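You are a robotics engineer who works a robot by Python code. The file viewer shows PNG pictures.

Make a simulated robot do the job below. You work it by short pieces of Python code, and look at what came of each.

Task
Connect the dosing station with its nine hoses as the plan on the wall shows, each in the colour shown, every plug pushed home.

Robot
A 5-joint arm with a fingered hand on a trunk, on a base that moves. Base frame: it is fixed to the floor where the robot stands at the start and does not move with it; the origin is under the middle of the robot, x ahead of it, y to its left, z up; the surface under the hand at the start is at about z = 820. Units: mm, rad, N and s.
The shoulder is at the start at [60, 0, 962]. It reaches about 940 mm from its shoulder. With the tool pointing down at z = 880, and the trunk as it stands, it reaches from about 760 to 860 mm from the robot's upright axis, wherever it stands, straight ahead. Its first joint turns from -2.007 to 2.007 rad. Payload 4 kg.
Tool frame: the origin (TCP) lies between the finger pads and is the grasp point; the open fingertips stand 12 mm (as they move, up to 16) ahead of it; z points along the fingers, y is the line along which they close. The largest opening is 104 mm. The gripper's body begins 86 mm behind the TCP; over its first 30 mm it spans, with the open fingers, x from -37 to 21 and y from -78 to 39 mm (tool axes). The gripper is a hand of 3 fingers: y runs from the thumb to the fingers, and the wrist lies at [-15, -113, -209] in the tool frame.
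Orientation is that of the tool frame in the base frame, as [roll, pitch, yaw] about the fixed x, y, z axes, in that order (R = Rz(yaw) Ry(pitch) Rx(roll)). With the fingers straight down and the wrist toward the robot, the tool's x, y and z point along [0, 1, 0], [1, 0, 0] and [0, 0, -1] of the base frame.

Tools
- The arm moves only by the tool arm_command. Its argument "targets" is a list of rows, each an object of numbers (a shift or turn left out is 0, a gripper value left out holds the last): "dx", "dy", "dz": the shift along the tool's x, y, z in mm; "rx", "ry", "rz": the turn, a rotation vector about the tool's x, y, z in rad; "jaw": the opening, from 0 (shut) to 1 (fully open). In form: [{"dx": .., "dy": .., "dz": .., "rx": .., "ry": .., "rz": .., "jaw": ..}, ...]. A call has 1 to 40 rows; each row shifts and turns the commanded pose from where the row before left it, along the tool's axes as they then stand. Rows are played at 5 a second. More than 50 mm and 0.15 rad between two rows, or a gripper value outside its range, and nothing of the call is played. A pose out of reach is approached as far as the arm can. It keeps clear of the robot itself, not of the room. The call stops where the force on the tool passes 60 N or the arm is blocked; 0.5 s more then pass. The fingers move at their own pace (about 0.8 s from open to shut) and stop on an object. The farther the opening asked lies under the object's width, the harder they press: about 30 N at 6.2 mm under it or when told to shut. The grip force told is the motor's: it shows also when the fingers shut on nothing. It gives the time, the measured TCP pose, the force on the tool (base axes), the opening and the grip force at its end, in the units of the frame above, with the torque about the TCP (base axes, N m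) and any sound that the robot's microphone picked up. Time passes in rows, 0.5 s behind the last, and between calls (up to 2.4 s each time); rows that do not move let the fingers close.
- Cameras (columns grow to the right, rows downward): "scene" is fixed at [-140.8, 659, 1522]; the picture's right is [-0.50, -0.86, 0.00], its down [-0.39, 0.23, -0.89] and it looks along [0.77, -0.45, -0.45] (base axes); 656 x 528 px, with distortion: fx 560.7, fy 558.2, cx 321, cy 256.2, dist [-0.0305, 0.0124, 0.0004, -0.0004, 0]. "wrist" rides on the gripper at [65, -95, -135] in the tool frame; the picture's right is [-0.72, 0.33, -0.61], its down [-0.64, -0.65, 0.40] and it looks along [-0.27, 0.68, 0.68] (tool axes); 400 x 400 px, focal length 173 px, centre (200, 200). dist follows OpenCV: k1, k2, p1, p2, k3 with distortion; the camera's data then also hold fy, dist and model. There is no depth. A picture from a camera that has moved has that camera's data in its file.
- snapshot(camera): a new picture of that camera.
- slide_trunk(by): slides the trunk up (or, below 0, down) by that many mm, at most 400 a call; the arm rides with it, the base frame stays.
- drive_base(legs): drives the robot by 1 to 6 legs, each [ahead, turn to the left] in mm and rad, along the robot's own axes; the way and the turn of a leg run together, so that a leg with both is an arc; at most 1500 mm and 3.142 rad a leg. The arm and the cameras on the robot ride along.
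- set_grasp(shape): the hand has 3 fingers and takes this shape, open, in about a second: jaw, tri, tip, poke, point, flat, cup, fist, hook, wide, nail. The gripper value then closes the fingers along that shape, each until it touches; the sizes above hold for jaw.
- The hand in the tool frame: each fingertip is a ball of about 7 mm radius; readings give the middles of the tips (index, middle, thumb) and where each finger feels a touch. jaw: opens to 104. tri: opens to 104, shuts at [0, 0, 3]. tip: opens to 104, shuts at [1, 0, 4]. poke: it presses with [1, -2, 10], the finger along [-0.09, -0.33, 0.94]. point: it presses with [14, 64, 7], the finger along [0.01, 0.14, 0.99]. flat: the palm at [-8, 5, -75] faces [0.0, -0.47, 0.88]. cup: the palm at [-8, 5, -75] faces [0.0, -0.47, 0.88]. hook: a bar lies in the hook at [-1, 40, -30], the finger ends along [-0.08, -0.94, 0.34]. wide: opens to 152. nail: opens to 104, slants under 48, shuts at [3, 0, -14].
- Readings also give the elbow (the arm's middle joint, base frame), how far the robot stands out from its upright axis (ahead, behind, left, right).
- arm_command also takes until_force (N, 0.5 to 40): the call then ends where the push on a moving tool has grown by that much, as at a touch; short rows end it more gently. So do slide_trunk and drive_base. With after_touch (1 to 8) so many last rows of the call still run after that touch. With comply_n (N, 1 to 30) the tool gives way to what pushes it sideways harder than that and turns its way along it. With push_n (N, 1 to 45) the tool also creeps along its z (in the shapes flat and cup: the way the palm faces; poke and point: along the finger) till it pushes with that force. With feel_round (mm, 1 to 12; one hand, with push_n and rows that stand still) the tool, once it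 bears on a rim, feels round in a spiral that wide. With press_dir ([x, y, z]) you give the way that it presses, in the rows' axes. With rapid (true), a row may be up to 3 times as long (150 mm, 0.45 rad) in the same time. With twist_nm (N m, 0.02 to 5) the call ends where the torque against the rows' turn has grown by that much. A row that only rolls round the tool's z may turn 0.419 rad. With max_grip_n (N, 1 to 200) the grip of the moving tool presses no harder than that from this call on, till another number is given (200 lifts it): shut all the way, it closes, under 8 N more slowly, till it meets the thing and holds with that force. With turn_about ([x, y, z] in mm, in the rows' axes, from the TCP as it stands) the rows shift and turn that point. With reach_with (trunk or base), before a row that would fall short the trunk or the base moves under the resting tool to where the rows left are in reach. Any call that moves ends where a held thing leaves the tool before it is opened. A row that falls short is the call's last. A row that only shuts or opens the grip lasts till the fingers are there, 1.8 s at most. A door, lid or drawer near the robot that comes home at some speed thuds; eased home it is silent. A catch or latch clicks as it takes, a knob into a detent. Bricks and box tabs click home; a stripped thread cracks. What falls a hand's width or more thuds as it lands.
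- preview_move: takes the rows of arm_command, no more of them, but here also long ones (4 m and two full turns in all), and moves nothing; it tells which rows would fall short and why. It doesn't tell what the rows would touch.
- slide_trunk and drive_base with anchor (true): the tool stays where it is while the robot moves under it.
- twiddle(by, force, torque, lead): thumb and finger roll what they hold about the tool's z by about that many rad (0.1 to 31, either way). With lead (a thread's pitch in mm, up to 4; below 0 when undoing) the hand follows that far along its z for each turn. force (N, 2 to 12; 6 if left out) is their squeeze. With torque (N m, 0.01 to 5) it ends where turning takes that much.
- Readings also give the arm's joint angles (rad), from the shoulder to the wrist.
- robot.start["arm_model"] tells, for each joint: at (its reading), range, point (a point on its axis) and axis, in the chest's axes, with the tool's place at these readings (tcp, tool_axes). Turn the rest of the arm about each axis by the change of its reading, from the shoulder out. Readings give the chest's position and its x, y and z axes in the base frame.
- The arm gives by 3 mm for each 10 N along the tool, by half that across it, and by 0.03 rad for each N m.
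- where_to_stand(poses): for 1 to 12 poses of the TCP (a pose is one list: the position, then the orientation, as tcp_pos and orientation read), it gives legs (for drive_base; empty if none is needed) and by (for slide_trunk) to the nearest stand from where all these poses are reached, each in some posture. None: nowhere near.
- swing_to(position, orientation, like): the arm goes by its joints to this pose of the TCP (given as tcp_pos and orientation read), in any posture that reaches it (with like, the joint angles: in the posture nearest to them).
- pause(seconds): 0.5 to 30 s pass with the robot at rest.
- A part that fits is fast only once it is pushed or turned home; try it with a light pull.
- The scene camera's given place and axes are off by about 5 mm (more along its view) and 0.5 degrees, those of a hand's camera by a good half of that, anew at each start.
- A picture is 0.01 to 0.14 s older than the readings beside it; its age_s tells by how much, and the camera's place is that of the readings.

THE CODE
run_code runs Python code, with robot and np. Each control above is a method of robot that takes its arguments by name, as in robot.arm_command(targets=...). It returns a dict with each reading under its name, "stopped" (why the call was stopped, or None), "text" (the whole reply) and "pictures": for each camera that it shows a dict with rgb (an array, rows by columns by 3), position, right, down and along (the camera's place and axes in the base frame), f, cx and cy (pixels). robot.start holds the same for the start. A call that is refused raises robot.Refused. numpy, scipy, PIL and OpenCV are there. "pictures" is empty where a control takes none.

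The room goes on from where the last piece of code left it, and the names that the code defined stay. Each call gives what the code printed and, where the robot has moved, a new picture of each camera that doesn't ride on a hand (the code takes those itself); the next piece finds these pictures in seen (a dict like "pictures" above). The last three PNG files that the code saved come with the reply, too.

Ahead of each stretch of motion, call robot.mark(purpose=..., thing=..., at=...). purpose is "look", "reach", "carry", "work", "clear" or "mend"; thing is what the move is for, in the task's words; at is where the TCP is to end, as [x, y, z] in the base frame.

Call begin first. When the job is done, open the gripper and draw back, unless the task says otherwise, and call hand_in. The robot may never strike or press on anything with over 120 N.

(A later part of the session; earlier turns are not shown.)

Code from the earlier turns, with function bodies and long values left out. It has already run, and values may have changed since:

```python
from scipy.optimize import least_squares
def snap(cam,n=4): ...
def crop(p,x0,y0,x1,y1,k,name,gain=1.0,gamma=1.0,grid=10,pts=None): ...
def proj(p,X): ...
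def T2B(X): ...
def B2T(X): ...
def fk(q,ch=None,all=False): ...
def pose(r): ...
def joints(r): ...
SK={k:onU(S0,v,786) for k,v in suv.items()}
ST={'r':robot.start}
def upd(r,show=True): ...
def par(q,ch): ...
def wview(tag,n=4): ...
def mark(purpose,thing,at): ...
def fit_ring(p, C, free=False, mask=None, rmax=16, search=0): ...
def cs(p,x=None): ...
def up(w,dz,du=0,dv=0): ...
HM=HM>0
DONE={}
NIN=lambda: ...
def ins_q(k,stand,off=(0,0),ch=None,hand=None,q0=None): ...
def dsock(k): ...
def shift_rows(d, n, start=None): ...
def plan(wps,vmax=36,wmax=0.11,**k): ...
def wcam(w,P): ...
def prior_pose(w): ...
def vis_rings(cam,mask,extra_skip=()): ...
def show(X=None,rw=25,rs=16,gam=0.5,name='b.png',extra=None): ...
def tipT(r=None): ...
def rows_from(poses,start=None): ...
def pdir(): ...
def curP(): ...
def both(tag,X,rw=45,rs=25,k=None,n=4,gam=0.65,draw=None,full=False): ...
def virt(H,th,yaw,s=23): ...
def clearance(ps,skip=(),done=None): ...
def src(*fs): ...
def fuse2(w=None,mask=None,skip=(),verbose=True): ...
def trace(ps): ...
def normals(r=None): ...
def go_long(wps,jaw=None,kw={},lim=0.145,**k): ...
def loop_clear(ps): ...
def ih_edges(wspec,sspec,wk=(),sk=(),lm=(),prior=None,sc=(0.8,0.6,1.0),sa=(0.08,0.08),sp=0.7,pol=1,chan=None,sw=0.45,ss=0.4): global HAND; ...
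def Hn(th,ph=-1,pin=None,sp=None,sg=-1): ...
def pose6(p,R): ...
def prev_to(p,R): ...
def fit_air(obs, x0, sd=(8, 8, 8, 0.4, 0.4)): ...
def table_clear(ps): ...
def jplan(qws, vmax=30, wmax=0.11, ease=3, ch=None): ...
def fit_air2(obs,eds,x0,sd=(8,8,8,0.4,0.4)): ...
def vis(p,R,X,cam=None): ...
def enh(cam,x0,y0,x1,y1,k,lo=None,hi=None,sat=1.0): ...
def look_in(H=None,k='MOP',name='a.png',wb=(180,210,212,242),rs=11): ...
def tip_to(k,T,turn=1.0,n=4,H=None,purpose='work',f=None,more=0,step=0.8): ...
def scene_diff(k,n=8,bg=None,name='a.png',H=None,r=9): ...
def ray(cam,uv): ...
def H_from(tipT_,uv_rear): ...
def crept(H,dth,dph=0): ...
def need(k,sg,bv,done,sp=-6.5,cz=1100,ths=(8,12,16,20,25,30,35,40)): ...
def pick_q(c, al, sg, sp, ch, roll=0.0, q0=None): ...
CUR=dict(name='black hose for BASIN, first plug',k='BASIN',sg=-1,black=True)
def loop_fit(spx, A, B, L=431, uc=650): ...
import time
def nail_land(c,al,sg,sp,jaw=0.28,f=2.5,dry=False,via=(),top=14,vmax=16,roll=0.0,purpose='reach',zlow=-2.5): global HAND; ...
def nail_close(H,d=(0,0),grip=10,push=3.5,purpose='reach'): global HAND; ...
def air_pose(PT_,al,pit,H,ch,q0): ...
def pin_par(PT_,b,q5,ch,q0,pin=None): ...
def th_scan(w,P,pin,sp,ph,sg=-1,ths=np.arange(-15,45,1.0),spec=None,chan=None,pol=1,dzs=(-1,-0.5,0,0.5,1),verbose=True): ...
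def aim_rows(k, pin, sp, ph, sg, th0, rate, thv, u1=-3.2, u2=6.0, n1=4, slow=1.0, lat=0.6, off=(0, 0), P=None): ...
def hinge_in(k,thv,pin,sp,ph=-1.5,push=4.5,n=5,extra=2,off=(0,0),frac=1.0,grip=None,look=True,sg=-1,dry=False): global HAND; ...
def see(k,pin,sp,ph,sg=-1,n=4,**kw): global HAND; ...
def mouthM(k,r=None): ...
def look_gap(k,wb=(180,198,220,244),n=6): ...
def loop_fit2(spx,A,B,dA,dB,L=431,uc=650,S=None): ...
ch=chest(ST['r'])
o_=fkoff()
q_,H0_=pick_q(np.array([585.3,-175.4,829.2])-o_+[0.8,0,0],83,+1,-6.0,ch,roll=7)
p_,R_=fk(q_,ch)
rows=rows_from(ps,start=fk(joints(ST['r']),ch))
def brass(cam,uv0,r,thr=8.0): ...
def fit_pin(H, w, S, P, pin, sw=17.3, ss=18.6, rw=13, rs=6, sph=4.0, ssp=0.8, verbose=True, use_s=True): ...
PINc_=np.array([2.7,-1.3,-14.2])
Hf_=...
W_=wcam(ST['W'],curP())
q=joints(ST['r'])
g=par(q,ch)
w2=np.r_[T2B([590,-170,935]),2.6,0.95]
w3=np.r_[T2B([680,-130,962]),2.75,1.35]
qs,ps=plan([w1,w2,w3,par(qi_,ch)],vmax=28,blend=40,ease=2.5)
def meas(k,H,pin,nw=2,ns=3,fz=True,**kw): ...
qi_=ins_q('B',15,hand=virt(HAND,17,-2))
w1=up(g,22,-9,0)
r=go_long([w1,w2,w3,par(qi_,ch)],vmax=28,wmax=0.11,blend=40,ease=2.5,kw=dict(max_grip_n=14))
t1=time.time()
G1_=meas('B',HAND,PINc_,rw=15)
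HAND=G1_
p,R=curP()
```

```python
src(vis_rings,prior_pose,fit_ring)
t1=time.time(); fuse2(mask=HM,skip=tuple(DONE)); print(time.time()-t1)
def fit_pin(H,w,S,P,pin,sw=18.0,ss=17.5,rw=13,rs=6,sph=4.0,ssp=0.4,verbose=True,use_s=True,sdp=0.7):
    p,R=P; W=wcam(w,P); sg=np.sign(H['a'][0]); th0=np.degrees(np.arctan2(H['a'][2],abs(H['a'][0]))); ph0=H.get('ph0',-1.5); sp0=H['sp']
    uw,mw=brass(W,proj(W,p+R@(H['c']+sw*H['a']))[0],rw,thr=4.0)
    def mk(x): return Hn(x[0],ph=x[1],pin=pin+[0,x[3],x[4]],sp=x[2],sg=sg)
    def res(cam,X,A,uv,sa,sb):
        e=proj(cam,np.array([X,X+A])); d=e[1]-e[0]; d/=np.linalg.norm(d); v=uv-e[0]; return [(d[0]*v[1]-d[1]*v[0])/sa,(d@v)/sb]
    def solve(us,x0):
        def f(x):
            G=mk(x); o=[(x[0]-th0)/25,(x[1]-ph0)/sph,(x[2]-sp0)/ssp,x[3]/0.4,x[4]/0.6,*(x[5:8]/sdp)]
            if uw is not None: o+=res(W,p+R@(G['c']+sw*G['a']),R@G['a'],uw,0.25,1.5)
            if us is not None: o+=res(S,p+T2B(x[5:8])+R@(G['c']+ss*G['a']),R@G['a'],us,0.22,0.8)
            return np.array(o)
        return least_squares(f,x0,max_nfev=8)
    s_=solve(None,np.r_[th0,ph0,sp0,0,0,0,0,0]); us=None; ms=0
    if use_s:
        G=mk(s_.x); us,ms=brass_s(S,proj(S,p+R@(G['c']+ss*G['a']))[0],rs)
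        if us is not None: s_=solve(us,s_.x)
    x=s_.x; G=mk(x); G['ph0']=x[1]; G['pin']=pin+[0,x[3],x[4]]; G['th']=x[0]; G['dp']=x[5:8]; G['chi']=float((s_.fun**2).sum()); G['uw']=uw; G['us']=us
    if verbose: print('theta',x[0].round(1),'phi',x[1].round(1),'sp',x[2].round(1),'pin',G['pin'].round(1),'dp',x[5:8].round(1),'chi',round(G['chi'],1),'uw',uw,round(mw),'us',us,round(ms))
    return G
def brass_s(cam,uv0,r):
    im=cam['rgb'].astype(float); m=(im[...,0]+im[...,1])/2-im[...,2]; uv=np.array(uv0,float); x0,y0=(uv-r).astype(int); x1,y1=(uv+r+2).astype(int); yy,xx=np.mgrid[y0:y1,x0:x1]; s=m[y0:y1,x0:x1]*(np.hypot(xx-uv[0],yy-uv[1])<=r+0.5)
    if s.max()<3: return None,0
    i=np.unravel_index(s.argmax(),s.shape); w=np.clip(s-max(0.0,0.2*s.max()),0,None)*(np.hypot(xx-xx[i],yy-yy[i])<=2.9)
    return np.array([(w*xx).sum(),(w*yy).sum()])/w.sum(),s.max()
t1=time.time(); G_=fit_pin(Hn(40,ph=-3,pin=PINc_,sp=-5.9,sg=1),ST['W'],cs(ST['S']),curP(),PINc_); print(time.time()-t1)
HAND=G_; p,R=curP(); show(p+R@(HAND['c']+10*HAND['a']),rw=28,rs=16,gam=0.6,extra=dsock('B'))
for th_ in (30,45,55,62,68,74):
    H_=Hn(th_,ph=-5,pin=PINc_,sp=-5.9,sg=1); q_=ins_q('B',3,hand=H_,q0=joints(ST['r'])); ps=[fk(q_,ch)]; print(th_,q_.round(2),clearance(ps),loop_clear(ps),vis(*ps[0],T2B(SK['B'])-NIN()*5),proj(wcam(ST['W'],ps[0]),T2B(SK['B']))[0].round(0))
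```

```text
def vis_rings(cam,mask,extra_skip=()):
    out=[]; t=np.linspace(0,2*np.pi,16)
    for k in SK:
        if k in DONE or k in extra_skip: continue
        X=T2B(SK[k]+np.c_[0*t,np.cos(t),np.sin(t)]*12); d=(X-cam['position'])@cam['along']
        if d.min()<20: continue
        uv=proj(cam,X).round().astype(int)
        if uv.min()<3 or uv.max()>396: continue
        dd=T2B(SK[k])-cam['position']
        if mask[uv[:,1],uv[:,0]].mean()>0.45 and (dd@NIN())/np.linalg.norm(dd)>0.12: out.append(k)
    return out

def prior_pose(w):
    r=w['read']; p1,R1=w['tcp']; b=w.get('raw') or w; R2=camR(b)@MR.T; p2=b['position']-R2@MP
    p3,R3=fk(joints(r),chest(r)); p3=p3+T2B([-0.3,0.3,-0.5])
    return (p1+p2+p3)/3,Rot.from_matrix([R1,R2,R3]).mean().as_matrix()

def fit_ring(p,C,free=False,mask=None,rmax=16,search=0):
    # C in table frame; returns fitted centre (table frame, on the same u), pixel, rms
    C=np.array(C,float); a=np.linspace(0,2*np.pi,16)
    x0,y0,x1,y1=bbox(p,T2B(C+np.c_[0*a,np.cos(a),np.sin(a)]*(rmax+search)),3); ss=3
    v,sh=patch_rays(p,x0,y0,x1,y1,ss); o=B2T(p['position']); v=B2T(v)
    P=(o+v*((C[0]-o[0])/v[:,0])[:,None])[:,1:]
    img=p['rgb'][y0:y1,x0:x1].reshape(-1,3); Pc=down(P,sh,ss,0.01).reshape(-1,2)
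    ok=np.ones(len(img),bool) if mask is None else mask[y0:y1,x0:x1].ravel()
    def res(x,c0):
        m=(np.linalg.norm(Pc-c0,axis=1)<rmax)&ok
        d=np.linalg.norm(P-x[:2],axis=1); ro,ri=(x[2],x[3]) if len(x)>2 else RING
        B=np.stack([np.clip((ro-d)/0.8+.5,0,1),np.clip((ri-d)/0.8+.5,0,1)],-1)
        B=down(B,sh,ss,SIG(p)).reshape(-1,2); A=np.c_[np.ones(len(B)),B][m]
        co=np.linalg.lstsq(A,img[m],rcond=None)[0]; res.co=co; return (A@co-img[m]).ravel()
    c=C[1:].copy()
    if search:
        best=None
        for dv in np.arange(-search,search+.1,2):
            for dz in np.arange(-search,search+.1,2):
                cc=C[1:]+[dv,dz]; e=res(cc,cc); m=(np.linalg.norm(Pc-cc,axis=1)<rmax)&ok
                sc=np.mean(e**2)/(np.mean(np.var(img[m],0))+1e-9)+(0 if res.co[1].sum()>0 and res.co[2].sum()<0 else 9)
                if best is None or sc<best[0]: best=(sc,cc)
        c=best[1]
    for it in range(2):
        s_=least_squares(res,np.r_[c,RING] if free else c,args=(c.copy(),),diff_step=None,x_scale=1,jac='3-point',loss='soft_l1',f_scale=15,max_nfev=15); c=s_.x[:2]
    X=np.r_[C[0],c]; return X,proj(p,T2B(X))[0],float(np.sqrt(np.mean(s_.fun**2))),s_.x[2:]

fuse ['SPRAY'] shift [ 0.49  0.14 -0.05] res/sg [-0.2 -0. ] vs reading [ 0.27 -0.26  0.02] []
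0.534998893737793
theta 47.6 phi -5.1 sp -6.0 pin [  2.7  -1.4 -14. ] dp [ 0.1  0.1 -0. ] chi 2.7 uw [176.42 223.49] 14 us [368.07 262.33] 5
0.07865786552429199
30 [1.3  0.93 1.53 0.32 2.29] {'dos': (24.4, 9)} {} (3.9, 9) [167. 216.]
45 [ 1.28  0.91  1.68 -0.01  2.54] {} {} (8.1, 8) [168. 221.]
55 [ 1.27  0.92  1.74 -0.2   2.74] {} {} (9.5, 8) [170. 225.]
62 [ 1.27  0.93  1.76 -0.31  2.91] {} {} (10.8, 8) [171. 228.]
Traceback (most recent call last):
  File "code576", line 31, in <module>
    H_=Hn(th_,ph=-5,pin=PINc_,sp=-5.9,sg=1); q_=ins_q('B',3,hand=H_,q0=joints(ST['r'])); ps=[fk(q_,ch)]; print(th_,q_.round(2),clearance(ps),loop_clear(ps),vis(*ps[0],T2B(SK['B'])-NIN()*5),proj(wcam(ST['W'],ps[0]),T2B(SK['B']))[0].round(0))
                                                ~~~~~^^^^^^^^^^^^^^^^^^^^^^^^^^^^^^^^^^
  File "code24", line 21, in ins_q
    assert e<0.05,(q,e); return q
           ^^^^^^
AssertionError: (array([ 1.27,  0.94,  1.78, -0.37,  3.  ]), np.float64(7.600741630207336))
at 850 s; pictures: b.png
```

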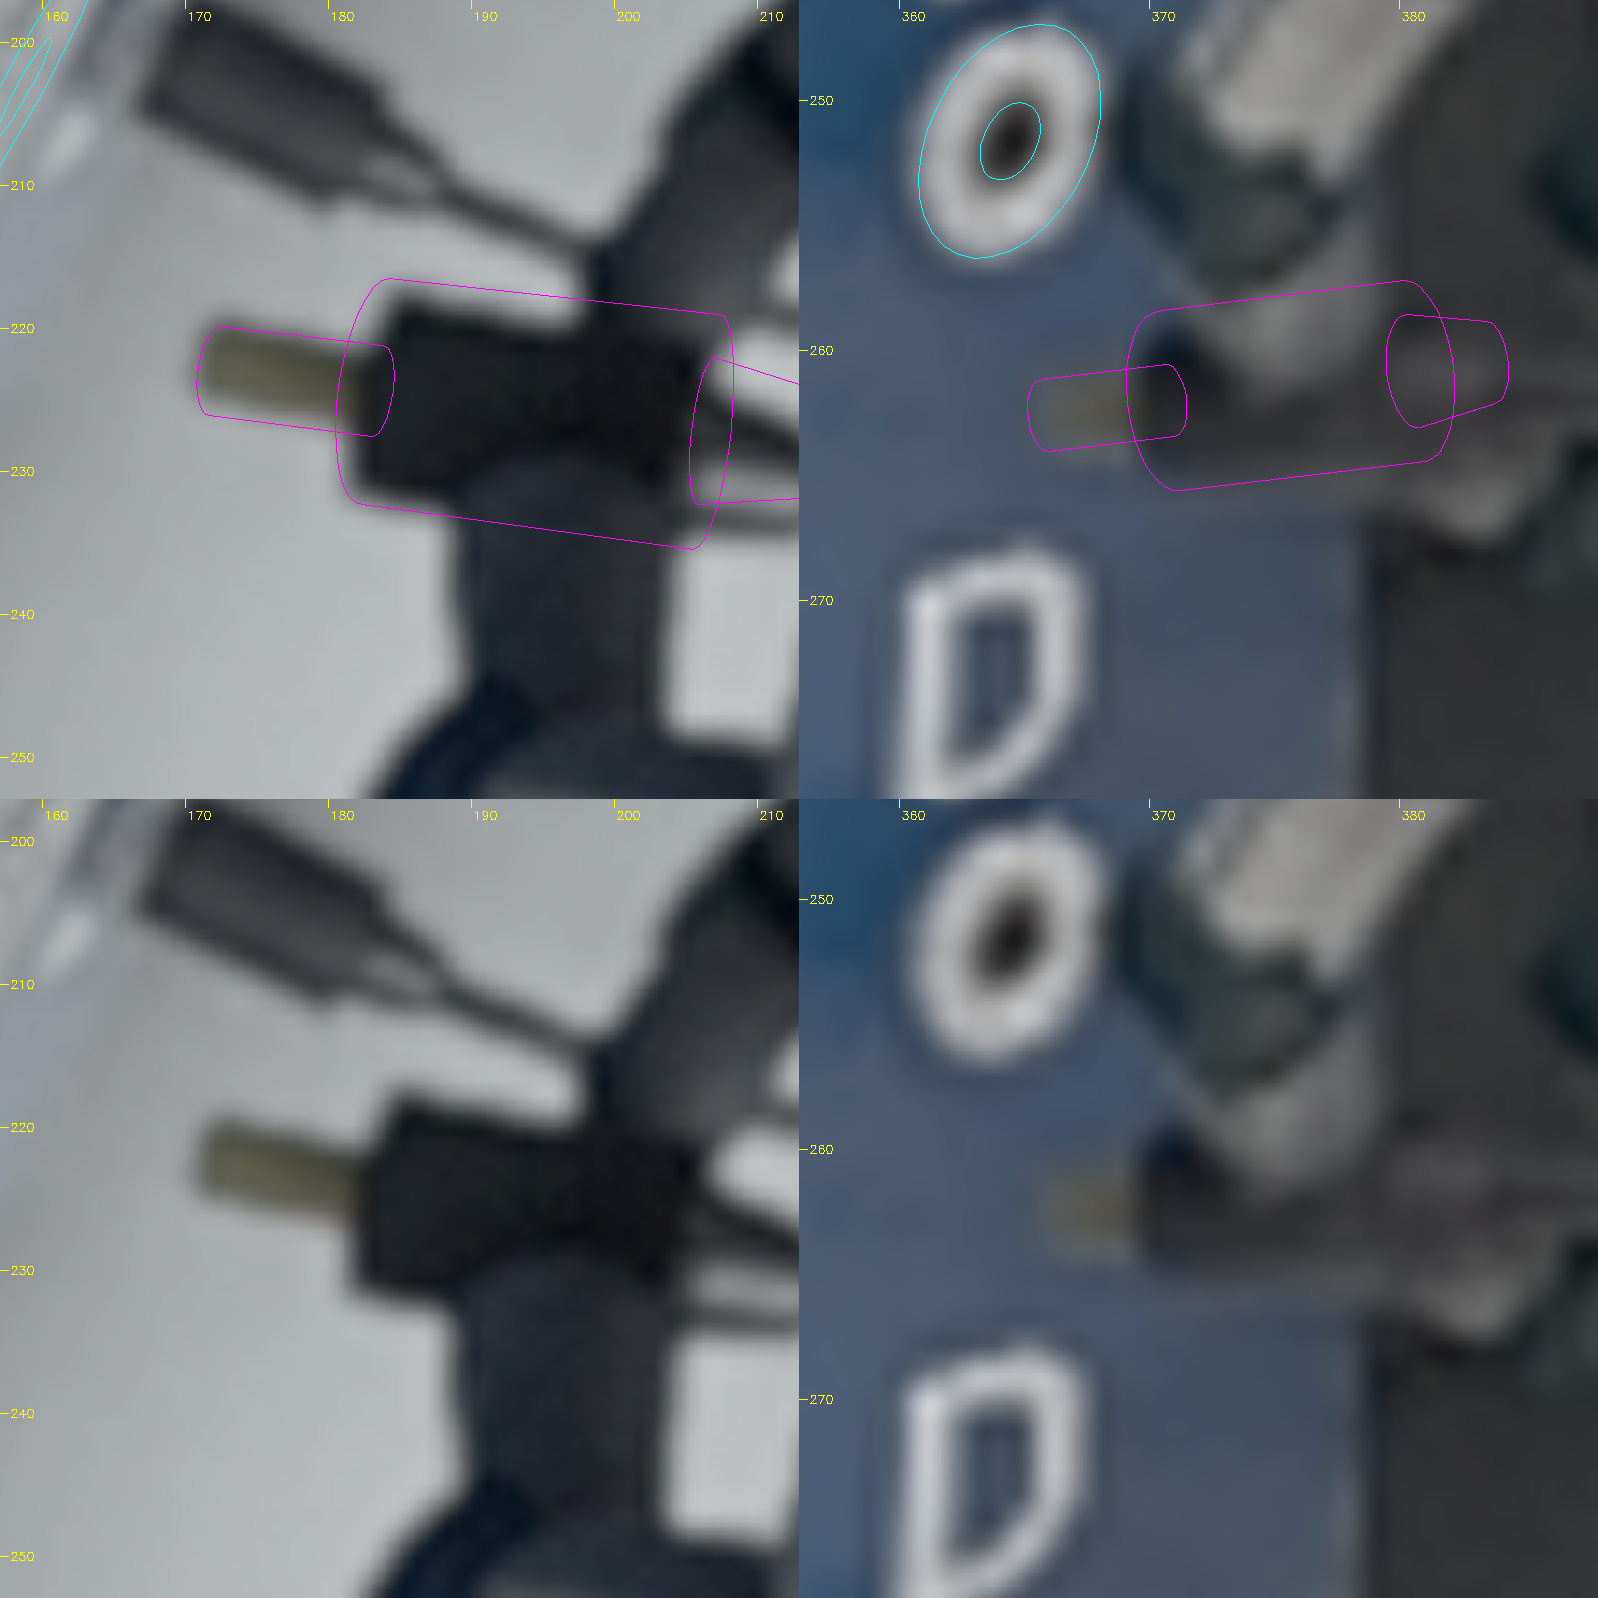

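```python
def meas(k,H,pin,nw=1,ns=3,**kw):
    w=wview('m '+k,nw); s=snap('scene',ns); ST['S']=s; ST['W']=w; w['scene']=s
    P=prior_pose(w); G=fit_pin(H,w,cs(s),P,pin,**kw); p,R=P
    p=p+T2B(G['dp'])*0.5; w['P']=(p,R); G['t']=ST['r']['t']; a=B2T(R@G['a']); G['tip']=B2T(p+R@(G['c']+23*G['a']))-SK[k]; print('   t',G['t'],'tip',G['tip'].round(1),'dir',np.degrees([np.arctan2(a[1],a[0]),np.arcsin(a[2])]).round(1)); return G
def hop(k,G,rate,thv,u1,u2=None,n1=None,f=None,grip=None,off=(0,0),lat=0.35,slow=1.0,purpose='carry'):
    global HAND
    sg=np.sign(G['a'][0]); R=curP()[1]; ang=np.arccos(np.clip(NIN()@(R@Hn(thv,ph=G['ph0'],sg=sg)['a']),-1,1)); n1=n1 or max(2,int(np.ceil(ang/0.105))+1)
    rows,ps,H=aim_rows(k,G['pin'],G['sp'],G['ph0'],sg,G['th'],rate,thv,u1=u1,u2=u1 if u2 is None else u2,n1=n1,slow=slow,lat=lat,off=off)
    kw={} if f is None else dict(until_force=f)
    if grip: kw['max_grip_n']=grip
    mark(purpose if u2 is None else 'work',CUR['name']+' to '+k if u2 is None else 'push the plug into '+k,ps[-1][0]); r=upd(robot.arm_command(targets=rows,**kw),False); print('  hop',r['t'],len(rows),'rows F',B2T(r['force']).round(1),'w',r['width'],r['gripper_force'],'q5',joints(r)[4],(r['stopped'] or '')[:30]); HAND=dict(H,ph0=G['ph0']); return r
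PINc_=np.array([2.8,-1.4,-14.1])
Ga_=meas('B',dict(Hn(55,ph=-5,pin=PINc_,sp=-5.9,sg=1),ph0=-4),PINc_,rw=14); assert Ga_['uw'] is not None and 35<Ga_['th']<85
hop('B',Ga_,3.0,min(Ga_['th']+2,61),-13,grip=24)
Gb_=meas('B',HAND,PINc_); assert Gb_['uw'] is not None and Gb_['chi']<25 and abs(Gb_['th']-Ga_['th'])<25
hop('B',Gb_,2.0,min(Gb_['th']+3,62.5),-7,n1=3)
Gc_=meas('B',HAND,PINc_); rate_=(Gc_['th']-Gb_['th'])/(Gc_['t']-Gb_['t']); print('rate',rate_); HAND=Gc_
ok_=Gc_['uw'] is not None and Gc_['chi']<20 and abs(rate_)<8
if ok_:
    hop('B',Gc_,rate_,min(Gc_['th']+1.5*rate_,63),-3,u2=6,n1=2,f=2.5,slow=1.2); HAND=Gd_=meas('B',HAND,PINc_,nw=3,ns=6); print(mouthM('B'))
p,R=curP(); show(p+R@(HAND['c']+12*HAND['a']),rw=26,rs=14,gam=0.6,extra=dsock('B'))
```

```text
theta 59.0 phi -6.7 sp -6.1 pin [  2.8  -1.5 -13.7] dp [ 0.1  0.2 -0.1] chi 3.7 uw [176.99 227.37] 12 us [367.61 264.41] 14
   t 849.5 tip [-24.6  17.2 -17.8] dir [ 34.1 -25.6]
  hop 855.0 9 rows F [ 0.1 -2.2  0.4] w 9.4 24.4 q5 2.887 
theta 58.1 phi -9.3 sp -6.2 pin [  2.8  -1.5 -14. ] dp [0. 0. 0.] chi 1.6 uw [176.9  227.91] 12 us None 0
   t 855.0 tip [-13.4  -3.3   2. ] dir [-2.   3.1]
  hop 856.1 3 rows F [ 0.3 -2.6  0.1] w 9.4 23.3 q5 2.913 
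theta 60.0 phi -7.1 sp -6.4 pin [  2.8  -1.4 -13.6] dp [0.5 0.5 0. ] chi 9.2 uw [176.72 227.73] 17 us [366.11 252.73] 5
   t 856.1 tip [-6.7  0.7  0.2] dir [-1.8 -1.6]
rate 1.735279725163352
  hop 857.8 9 rows F [ 0.4 -3.4  0.9] w 9.3 23.9 q5 2.929 stopped in row 6: the force on
theta 60.5 phi -8.7 sp -6.6 pin [  2.8  -1.5 -13.7] dp [0.3 0.3 0.1] chi 4.6 uw [176.77 228.48] 19 us [364.98 251.62] 10
   t 857.8 tip [-1.   0.7  1.4] dir [-1.6  1.7]
[-124.  105.  364.]
at 859 s; pictures: scene, b.png
```

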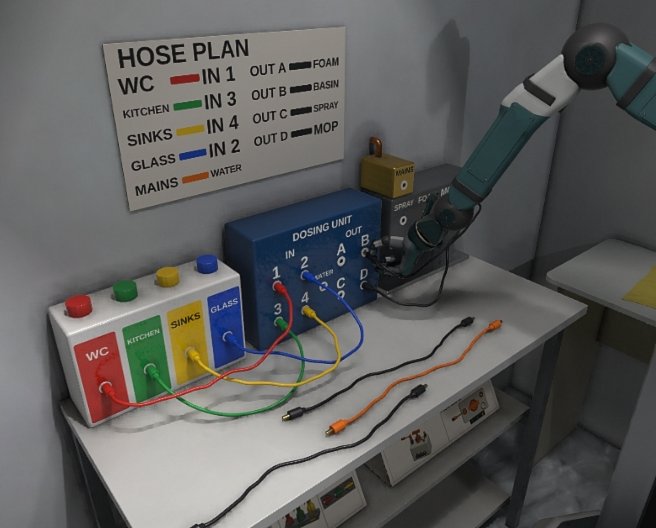

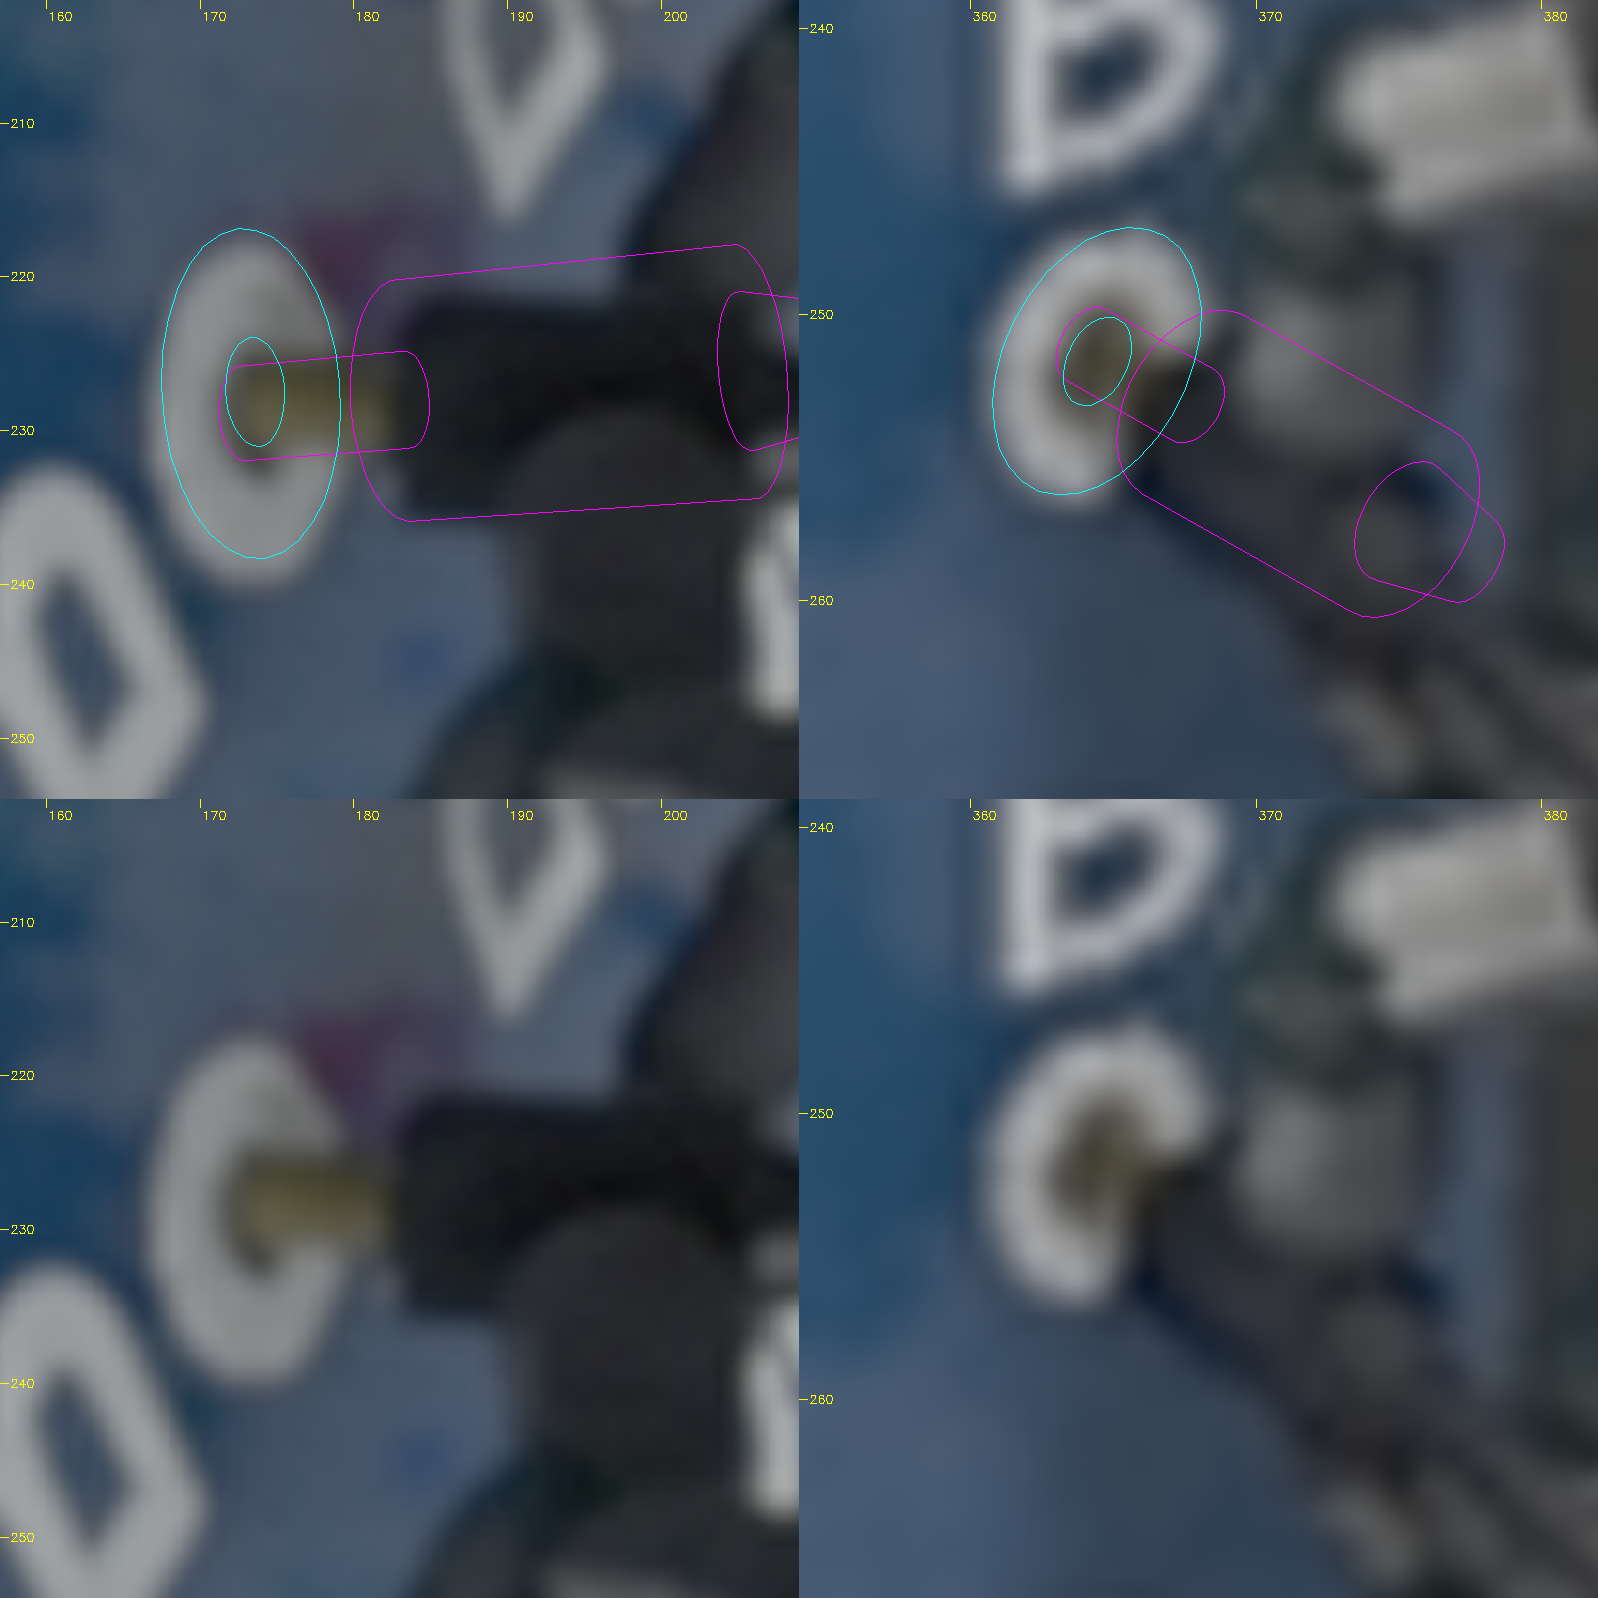

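```python
P_=fuse2(mask=HM,skip=tuple(DONE)); G_=fit_pin(HAND,ST['W'],cs(ST['S']),P_,PINc_,sdp=0.4); p,R=P_; HAND=G_; print(B2T(p+R@(G_['c']+23*G_['a']))-SK['B'],tipT()[1],B2T(R.T).round(2))
W_=wcam(ST['W'],P_); S_=cs(ST['S']); X=T2B(SK['B']); print([(proj(W_,X+T2B(d))[0]-proj(W_,X)[0]).round(2) for d in np.eye(3)],[(proj(S_,X+T2B(d))[0]-proj(S_,X)[0]).round(2) for d in np.eye(3)])
crop(S_,350,180,500,315,10,'a.png',gamma=0.55,grid=10); crop(ST['W'],0,0,400,400,3,'c.png',gamma=0.6,grid=50)
```

```text
fuse ['WATER', 'A', 'B', 'SPRAY'] shift [ 0.04 -0.95 -0.67] res/sg [-3.5 16.5  0.5 -2.1  1.2 -0.7 -0.3  0.1] vs reading [-0.58 -0.71 -0.72] []
theta 60.6 phi -8.7 sp -6.9 pin [  2.8  -1.4 -13.7] dp [0.1 0.1 0. ] chi 5.7 uw [176.77 228.48] 19 us [364.98 251.62] 10
[-0.84 -0.31  0.65] [-1.59  1.74] [[ 0.46 -0.88  0.14]
 [-0.13 -0.22 -0.97]
 [ 0.88  0.42 -0.21]]
[array([-0.81,  0.08]), array([0.34, 0.77]), array([-0.4 ,  0.57])] [array([-0.31, -0.15]), array([-0.33,  0.13]), array([ 0.01, -0.4 ])]
at 859 s; pictures: a.png, c.png
```

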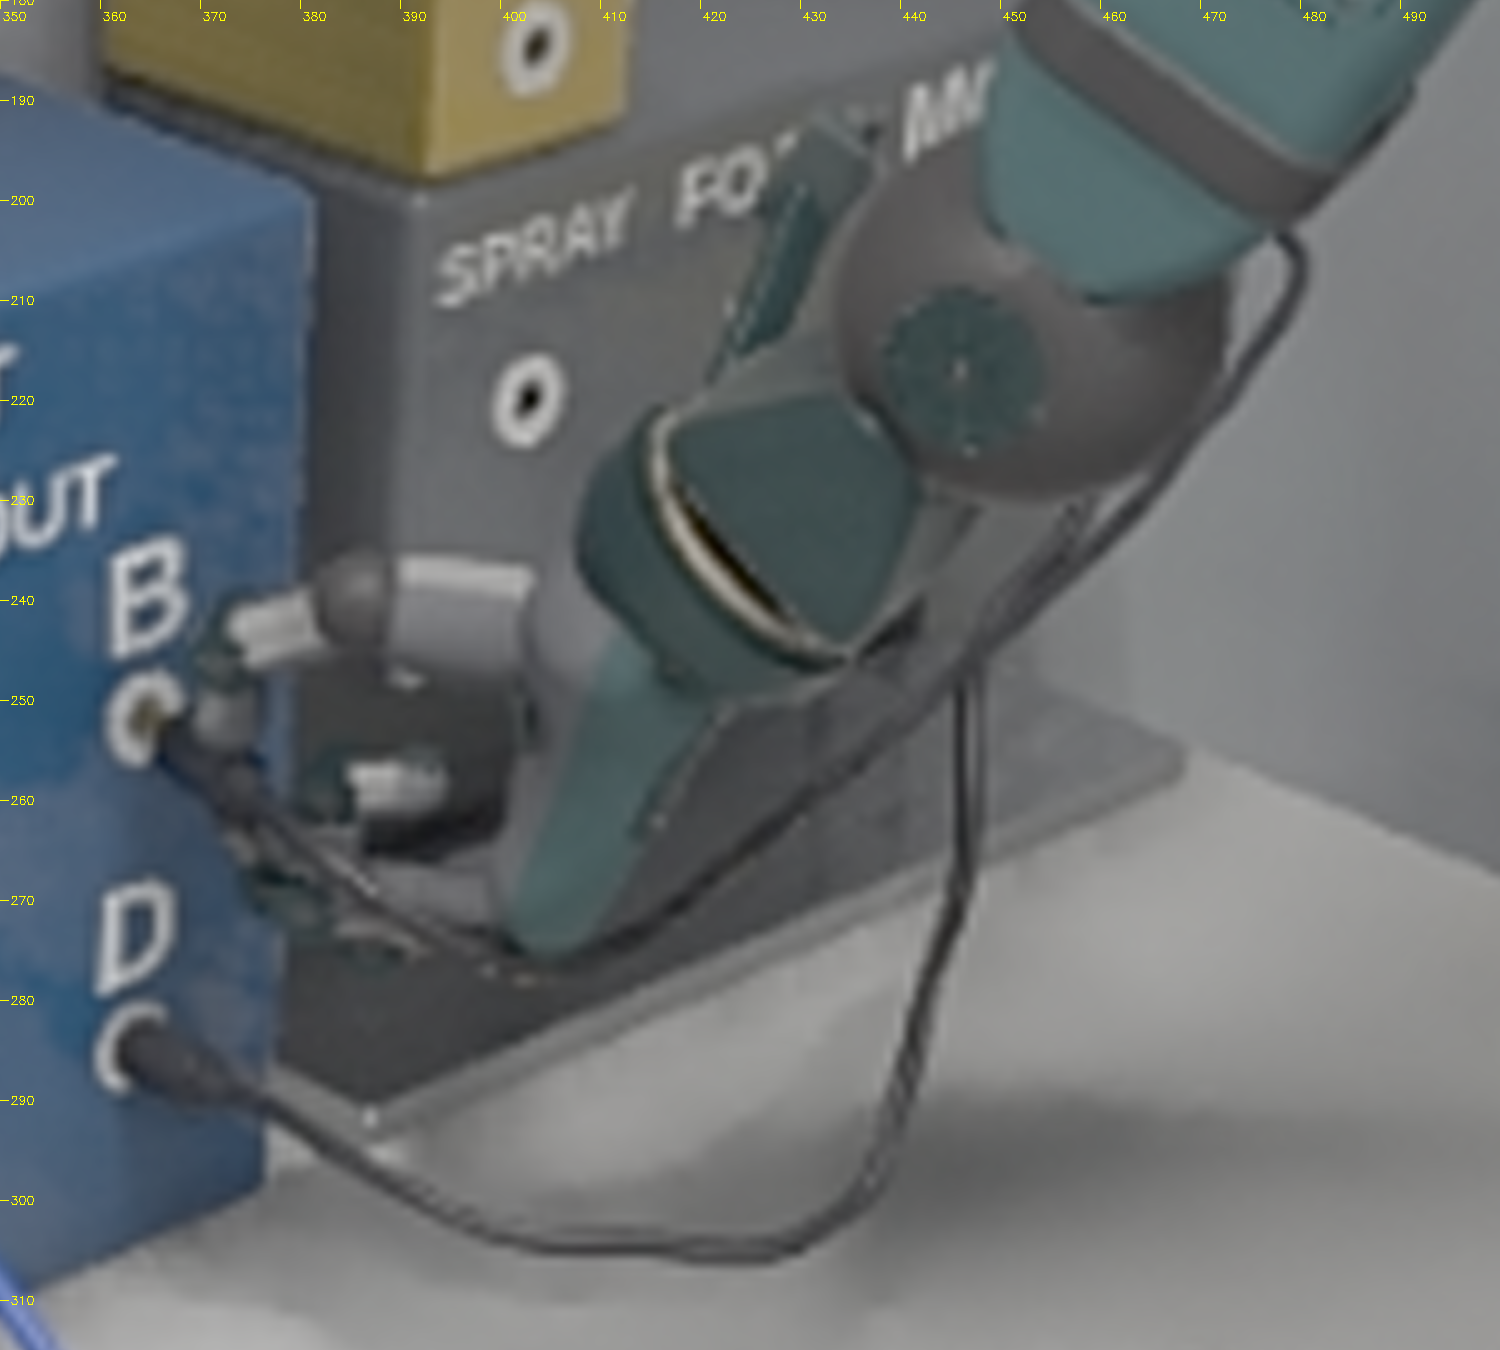

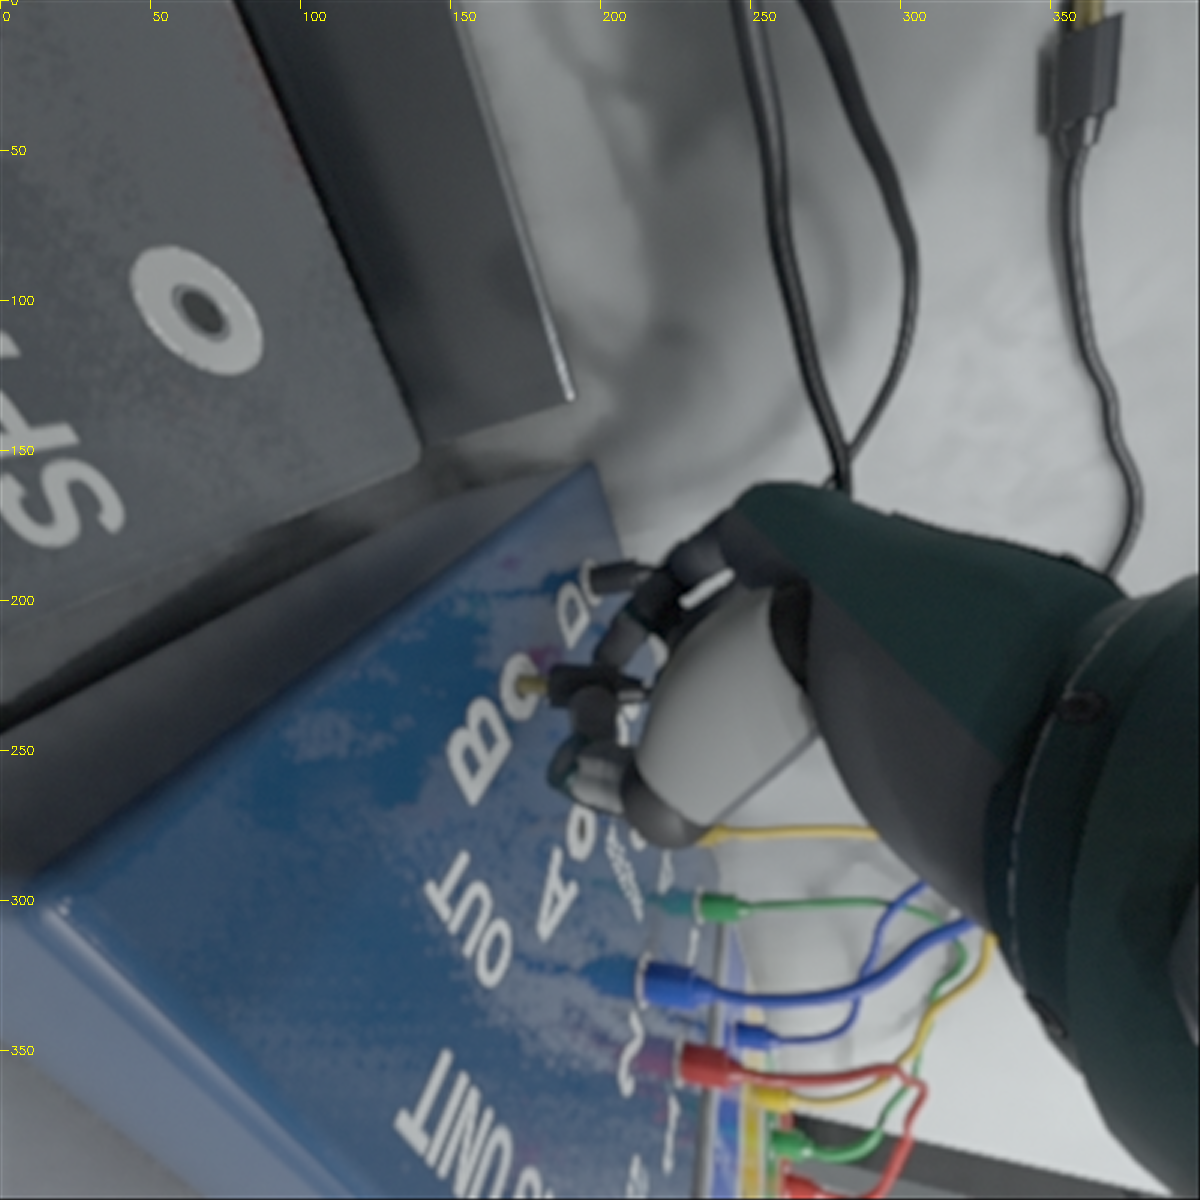

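```python
rows=shift_rows(T2B([0,1.1,-0.2]),2)+[{}]*3
mark('work','push the plug into OUT B',pose(ST['r'])[0]+NIN()*5); r=upd(robot.arm_command(targets=rows,push_n=4.5,press_dir=pdir())); normals()
HAND=meas('B',HAND,PINc_,nw=3,ns=6,sw=15.5,use_s=False); print(mouthM('B')); p,R=curP(); print('pinch',B2T(p+R@PINc_)-SK['B']); show(p+R@(HAND['c']+8*HAND['a']),rw=26,rs=14,gam=0.6,extra=dsock('B'))
```

```text
t 859.9 stop None tcpT [ 751.21 -108.7   960.3 ] F_T [-5.19 -2.13  2.  ] Tq [-0.11  0.02  0.3 ] w 8.7 gf 23.5 tips [[3.2, 13.1, -12.6], [-9.1, -1.8, -57.7], [0.9, -12.7, -16.2]] q [ 1.27  0.94  1.72 -0.24  2.93] base [ 103.78 -376.1 ] 90.7 cz 1239.4 {'mean force': [-2.11, -1.4, 1.18], 'touch': [[0.4, 7.5, -9.2], None, [1.3, -9.3, -10.4]], "joints allow a turn about the tool's z of": [0.0, 0.0]}
normals [[-2.8, -5.6, 3.4], None, [0.4, 3.4, 5.8]]
theta 61.0 phi -11.8 sp -7.0 pin [  2.8  -1.5 -13.9] dp [0. 0. 0.] chi 2.2 uw [178.29 229.44] 19 us None 0
   t 859.9 tip [2.4 0.4 1.8] dir [-0.5  4.9]
[-103.   79.  381.]
pinch [-27.58   0.62  -0.82]
at 860 s; pictures: scene, b.png
```

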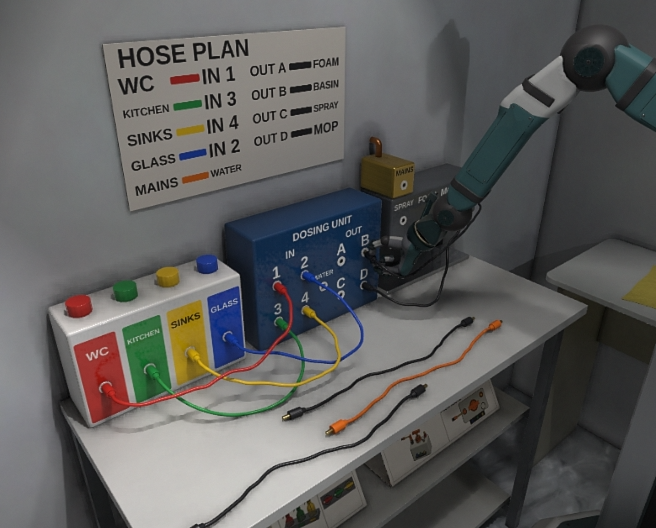

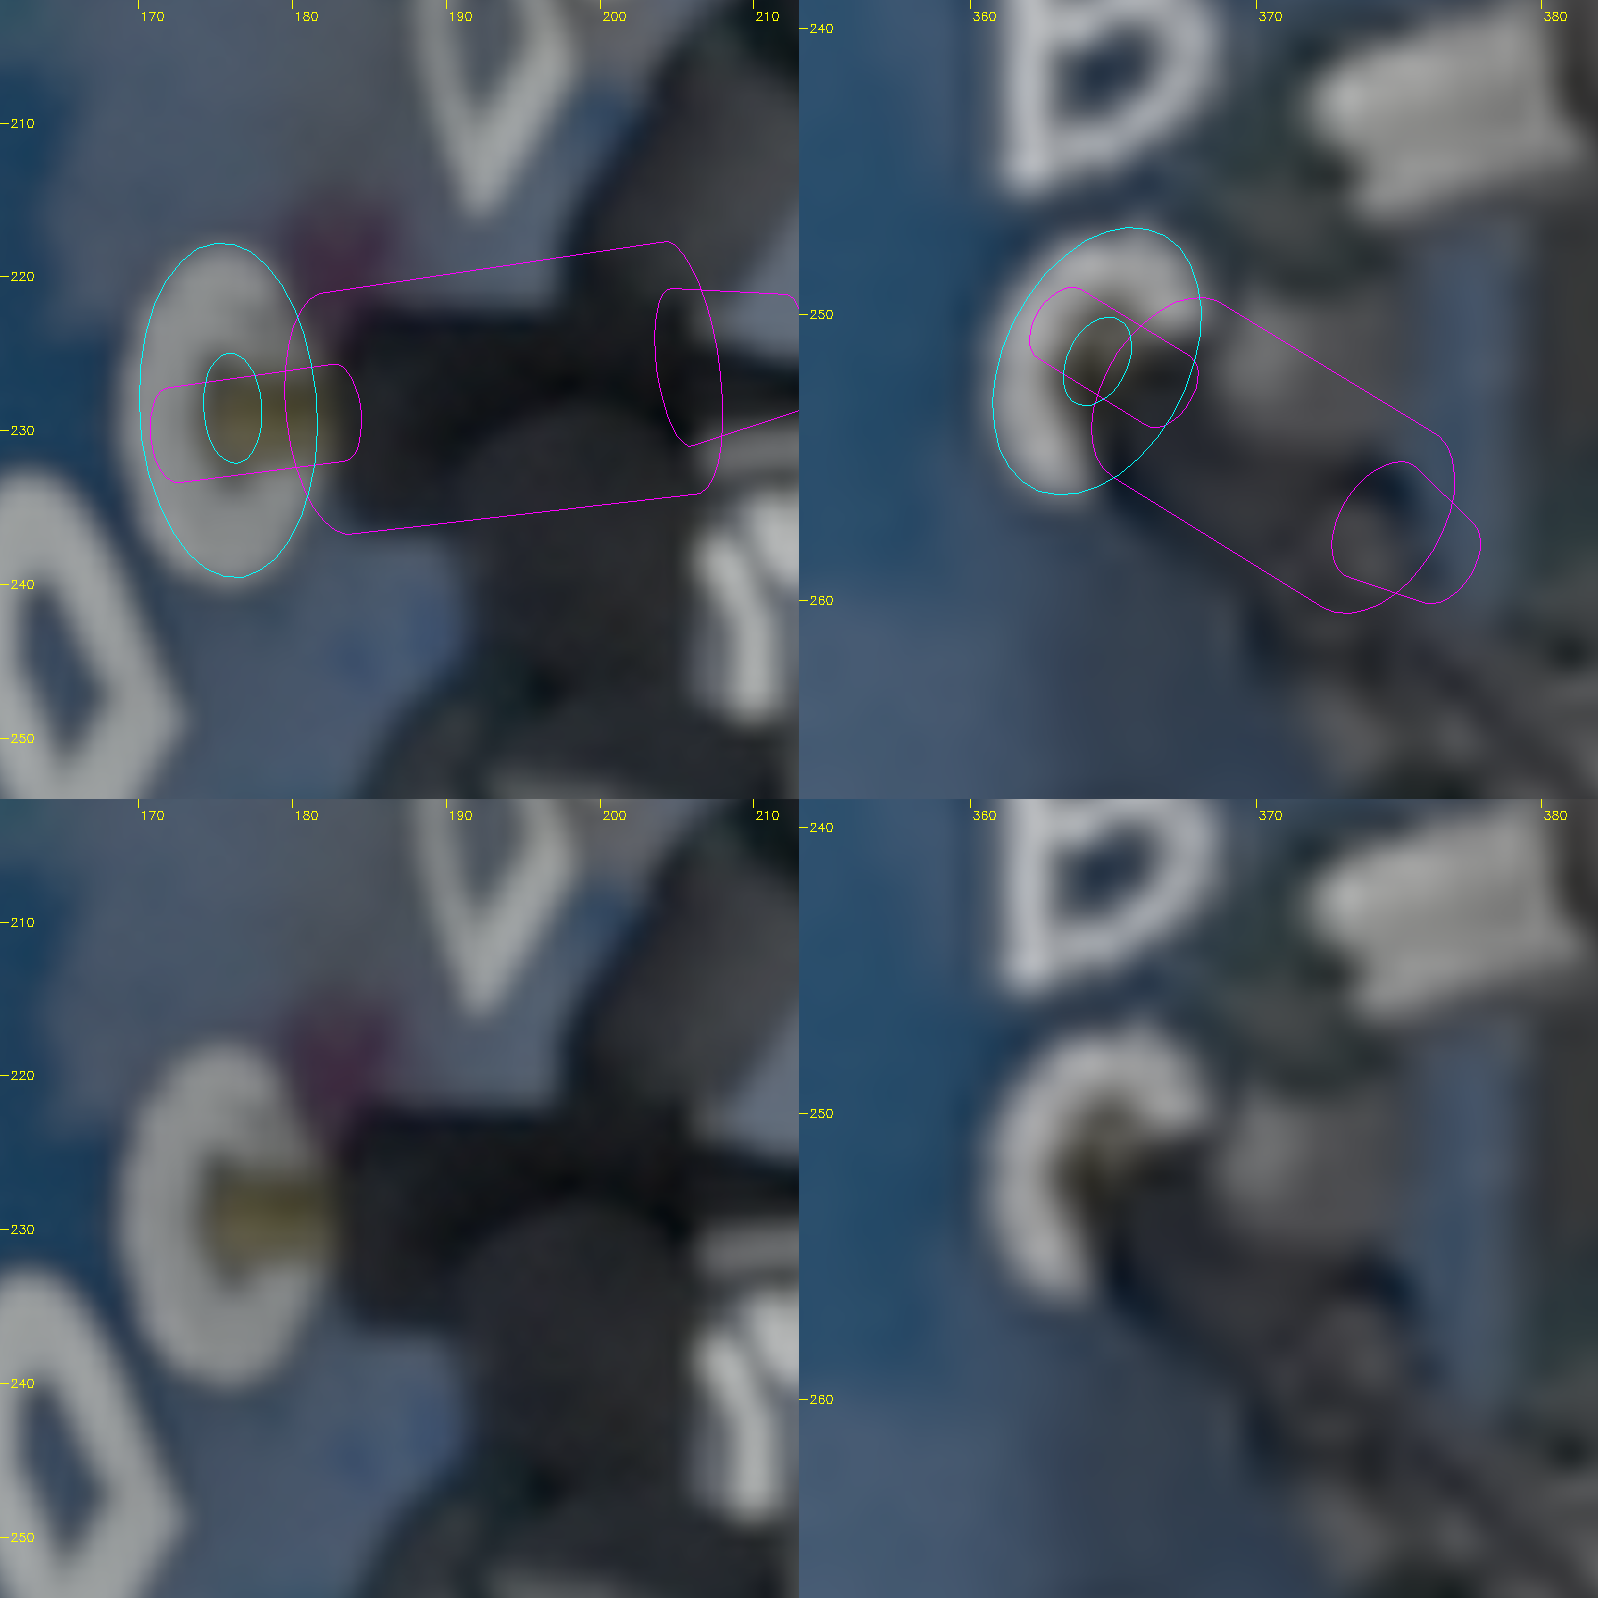

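```python
rows=shift_rows(T2B([0,0.3,2.8]),3)+[{}]*3
mark('work','push the plug into OUT B',pose(ST['r'])[0]+NIN()*4); r=upd(robot.arm_command(targets=rows,push_n=7,press_dir=pdir())); normals()
HAND=Hn(61,ph=-8,pin=np.array([2.2,0,-14.2]),sp=-5.6,sg=1); both('at B',T2B(SK['B']),n=5); ST['W']['P']=prior_pose(ST['W']); print(mouthM('B')); p,R=curP(); print('c',B2T(p+R@HAND['c'])-SK['B'],tipT()[1]); show(p+R@(HAND['c']+8*HAND['a']),rw=26,rs=14,gam=0.6,extra=dsock('B'))
```

```text
t 861.3 stop None tcpT [ 752.1  -108.23  962.7 ] F_T [-6.21 -2.18 -1.2 ] Tq [-0.04  0.04  0.24] w 8.7 gf 23.8 tips [[3.1, 12.4, -13.1], [-9.1, -1.8, -57.7], [0.6, -11.6, -15.5]] q [ 1.27  0.94  1.71 -0.23  2.93] base [ 103.78 -376.1 ] 90.7 cz 1240.3 {'mean force': [-4.46, -2.48, -1.45], 'touch': [[0.9, 8.1, -10.1], None, [-1.2, -7.7, -12.9]], "joints allow a turn about the tool's z of": [0.0, 0.0]}
normals [[-2.2, -4.3, 3.0], None, [-1.8, 3.9, 2.6]]
[-62.  40. 325.]
c [-21.26   0.3   -0.09] [-1.64  1.13]
at 861 s; pictures: scene, b.png
```

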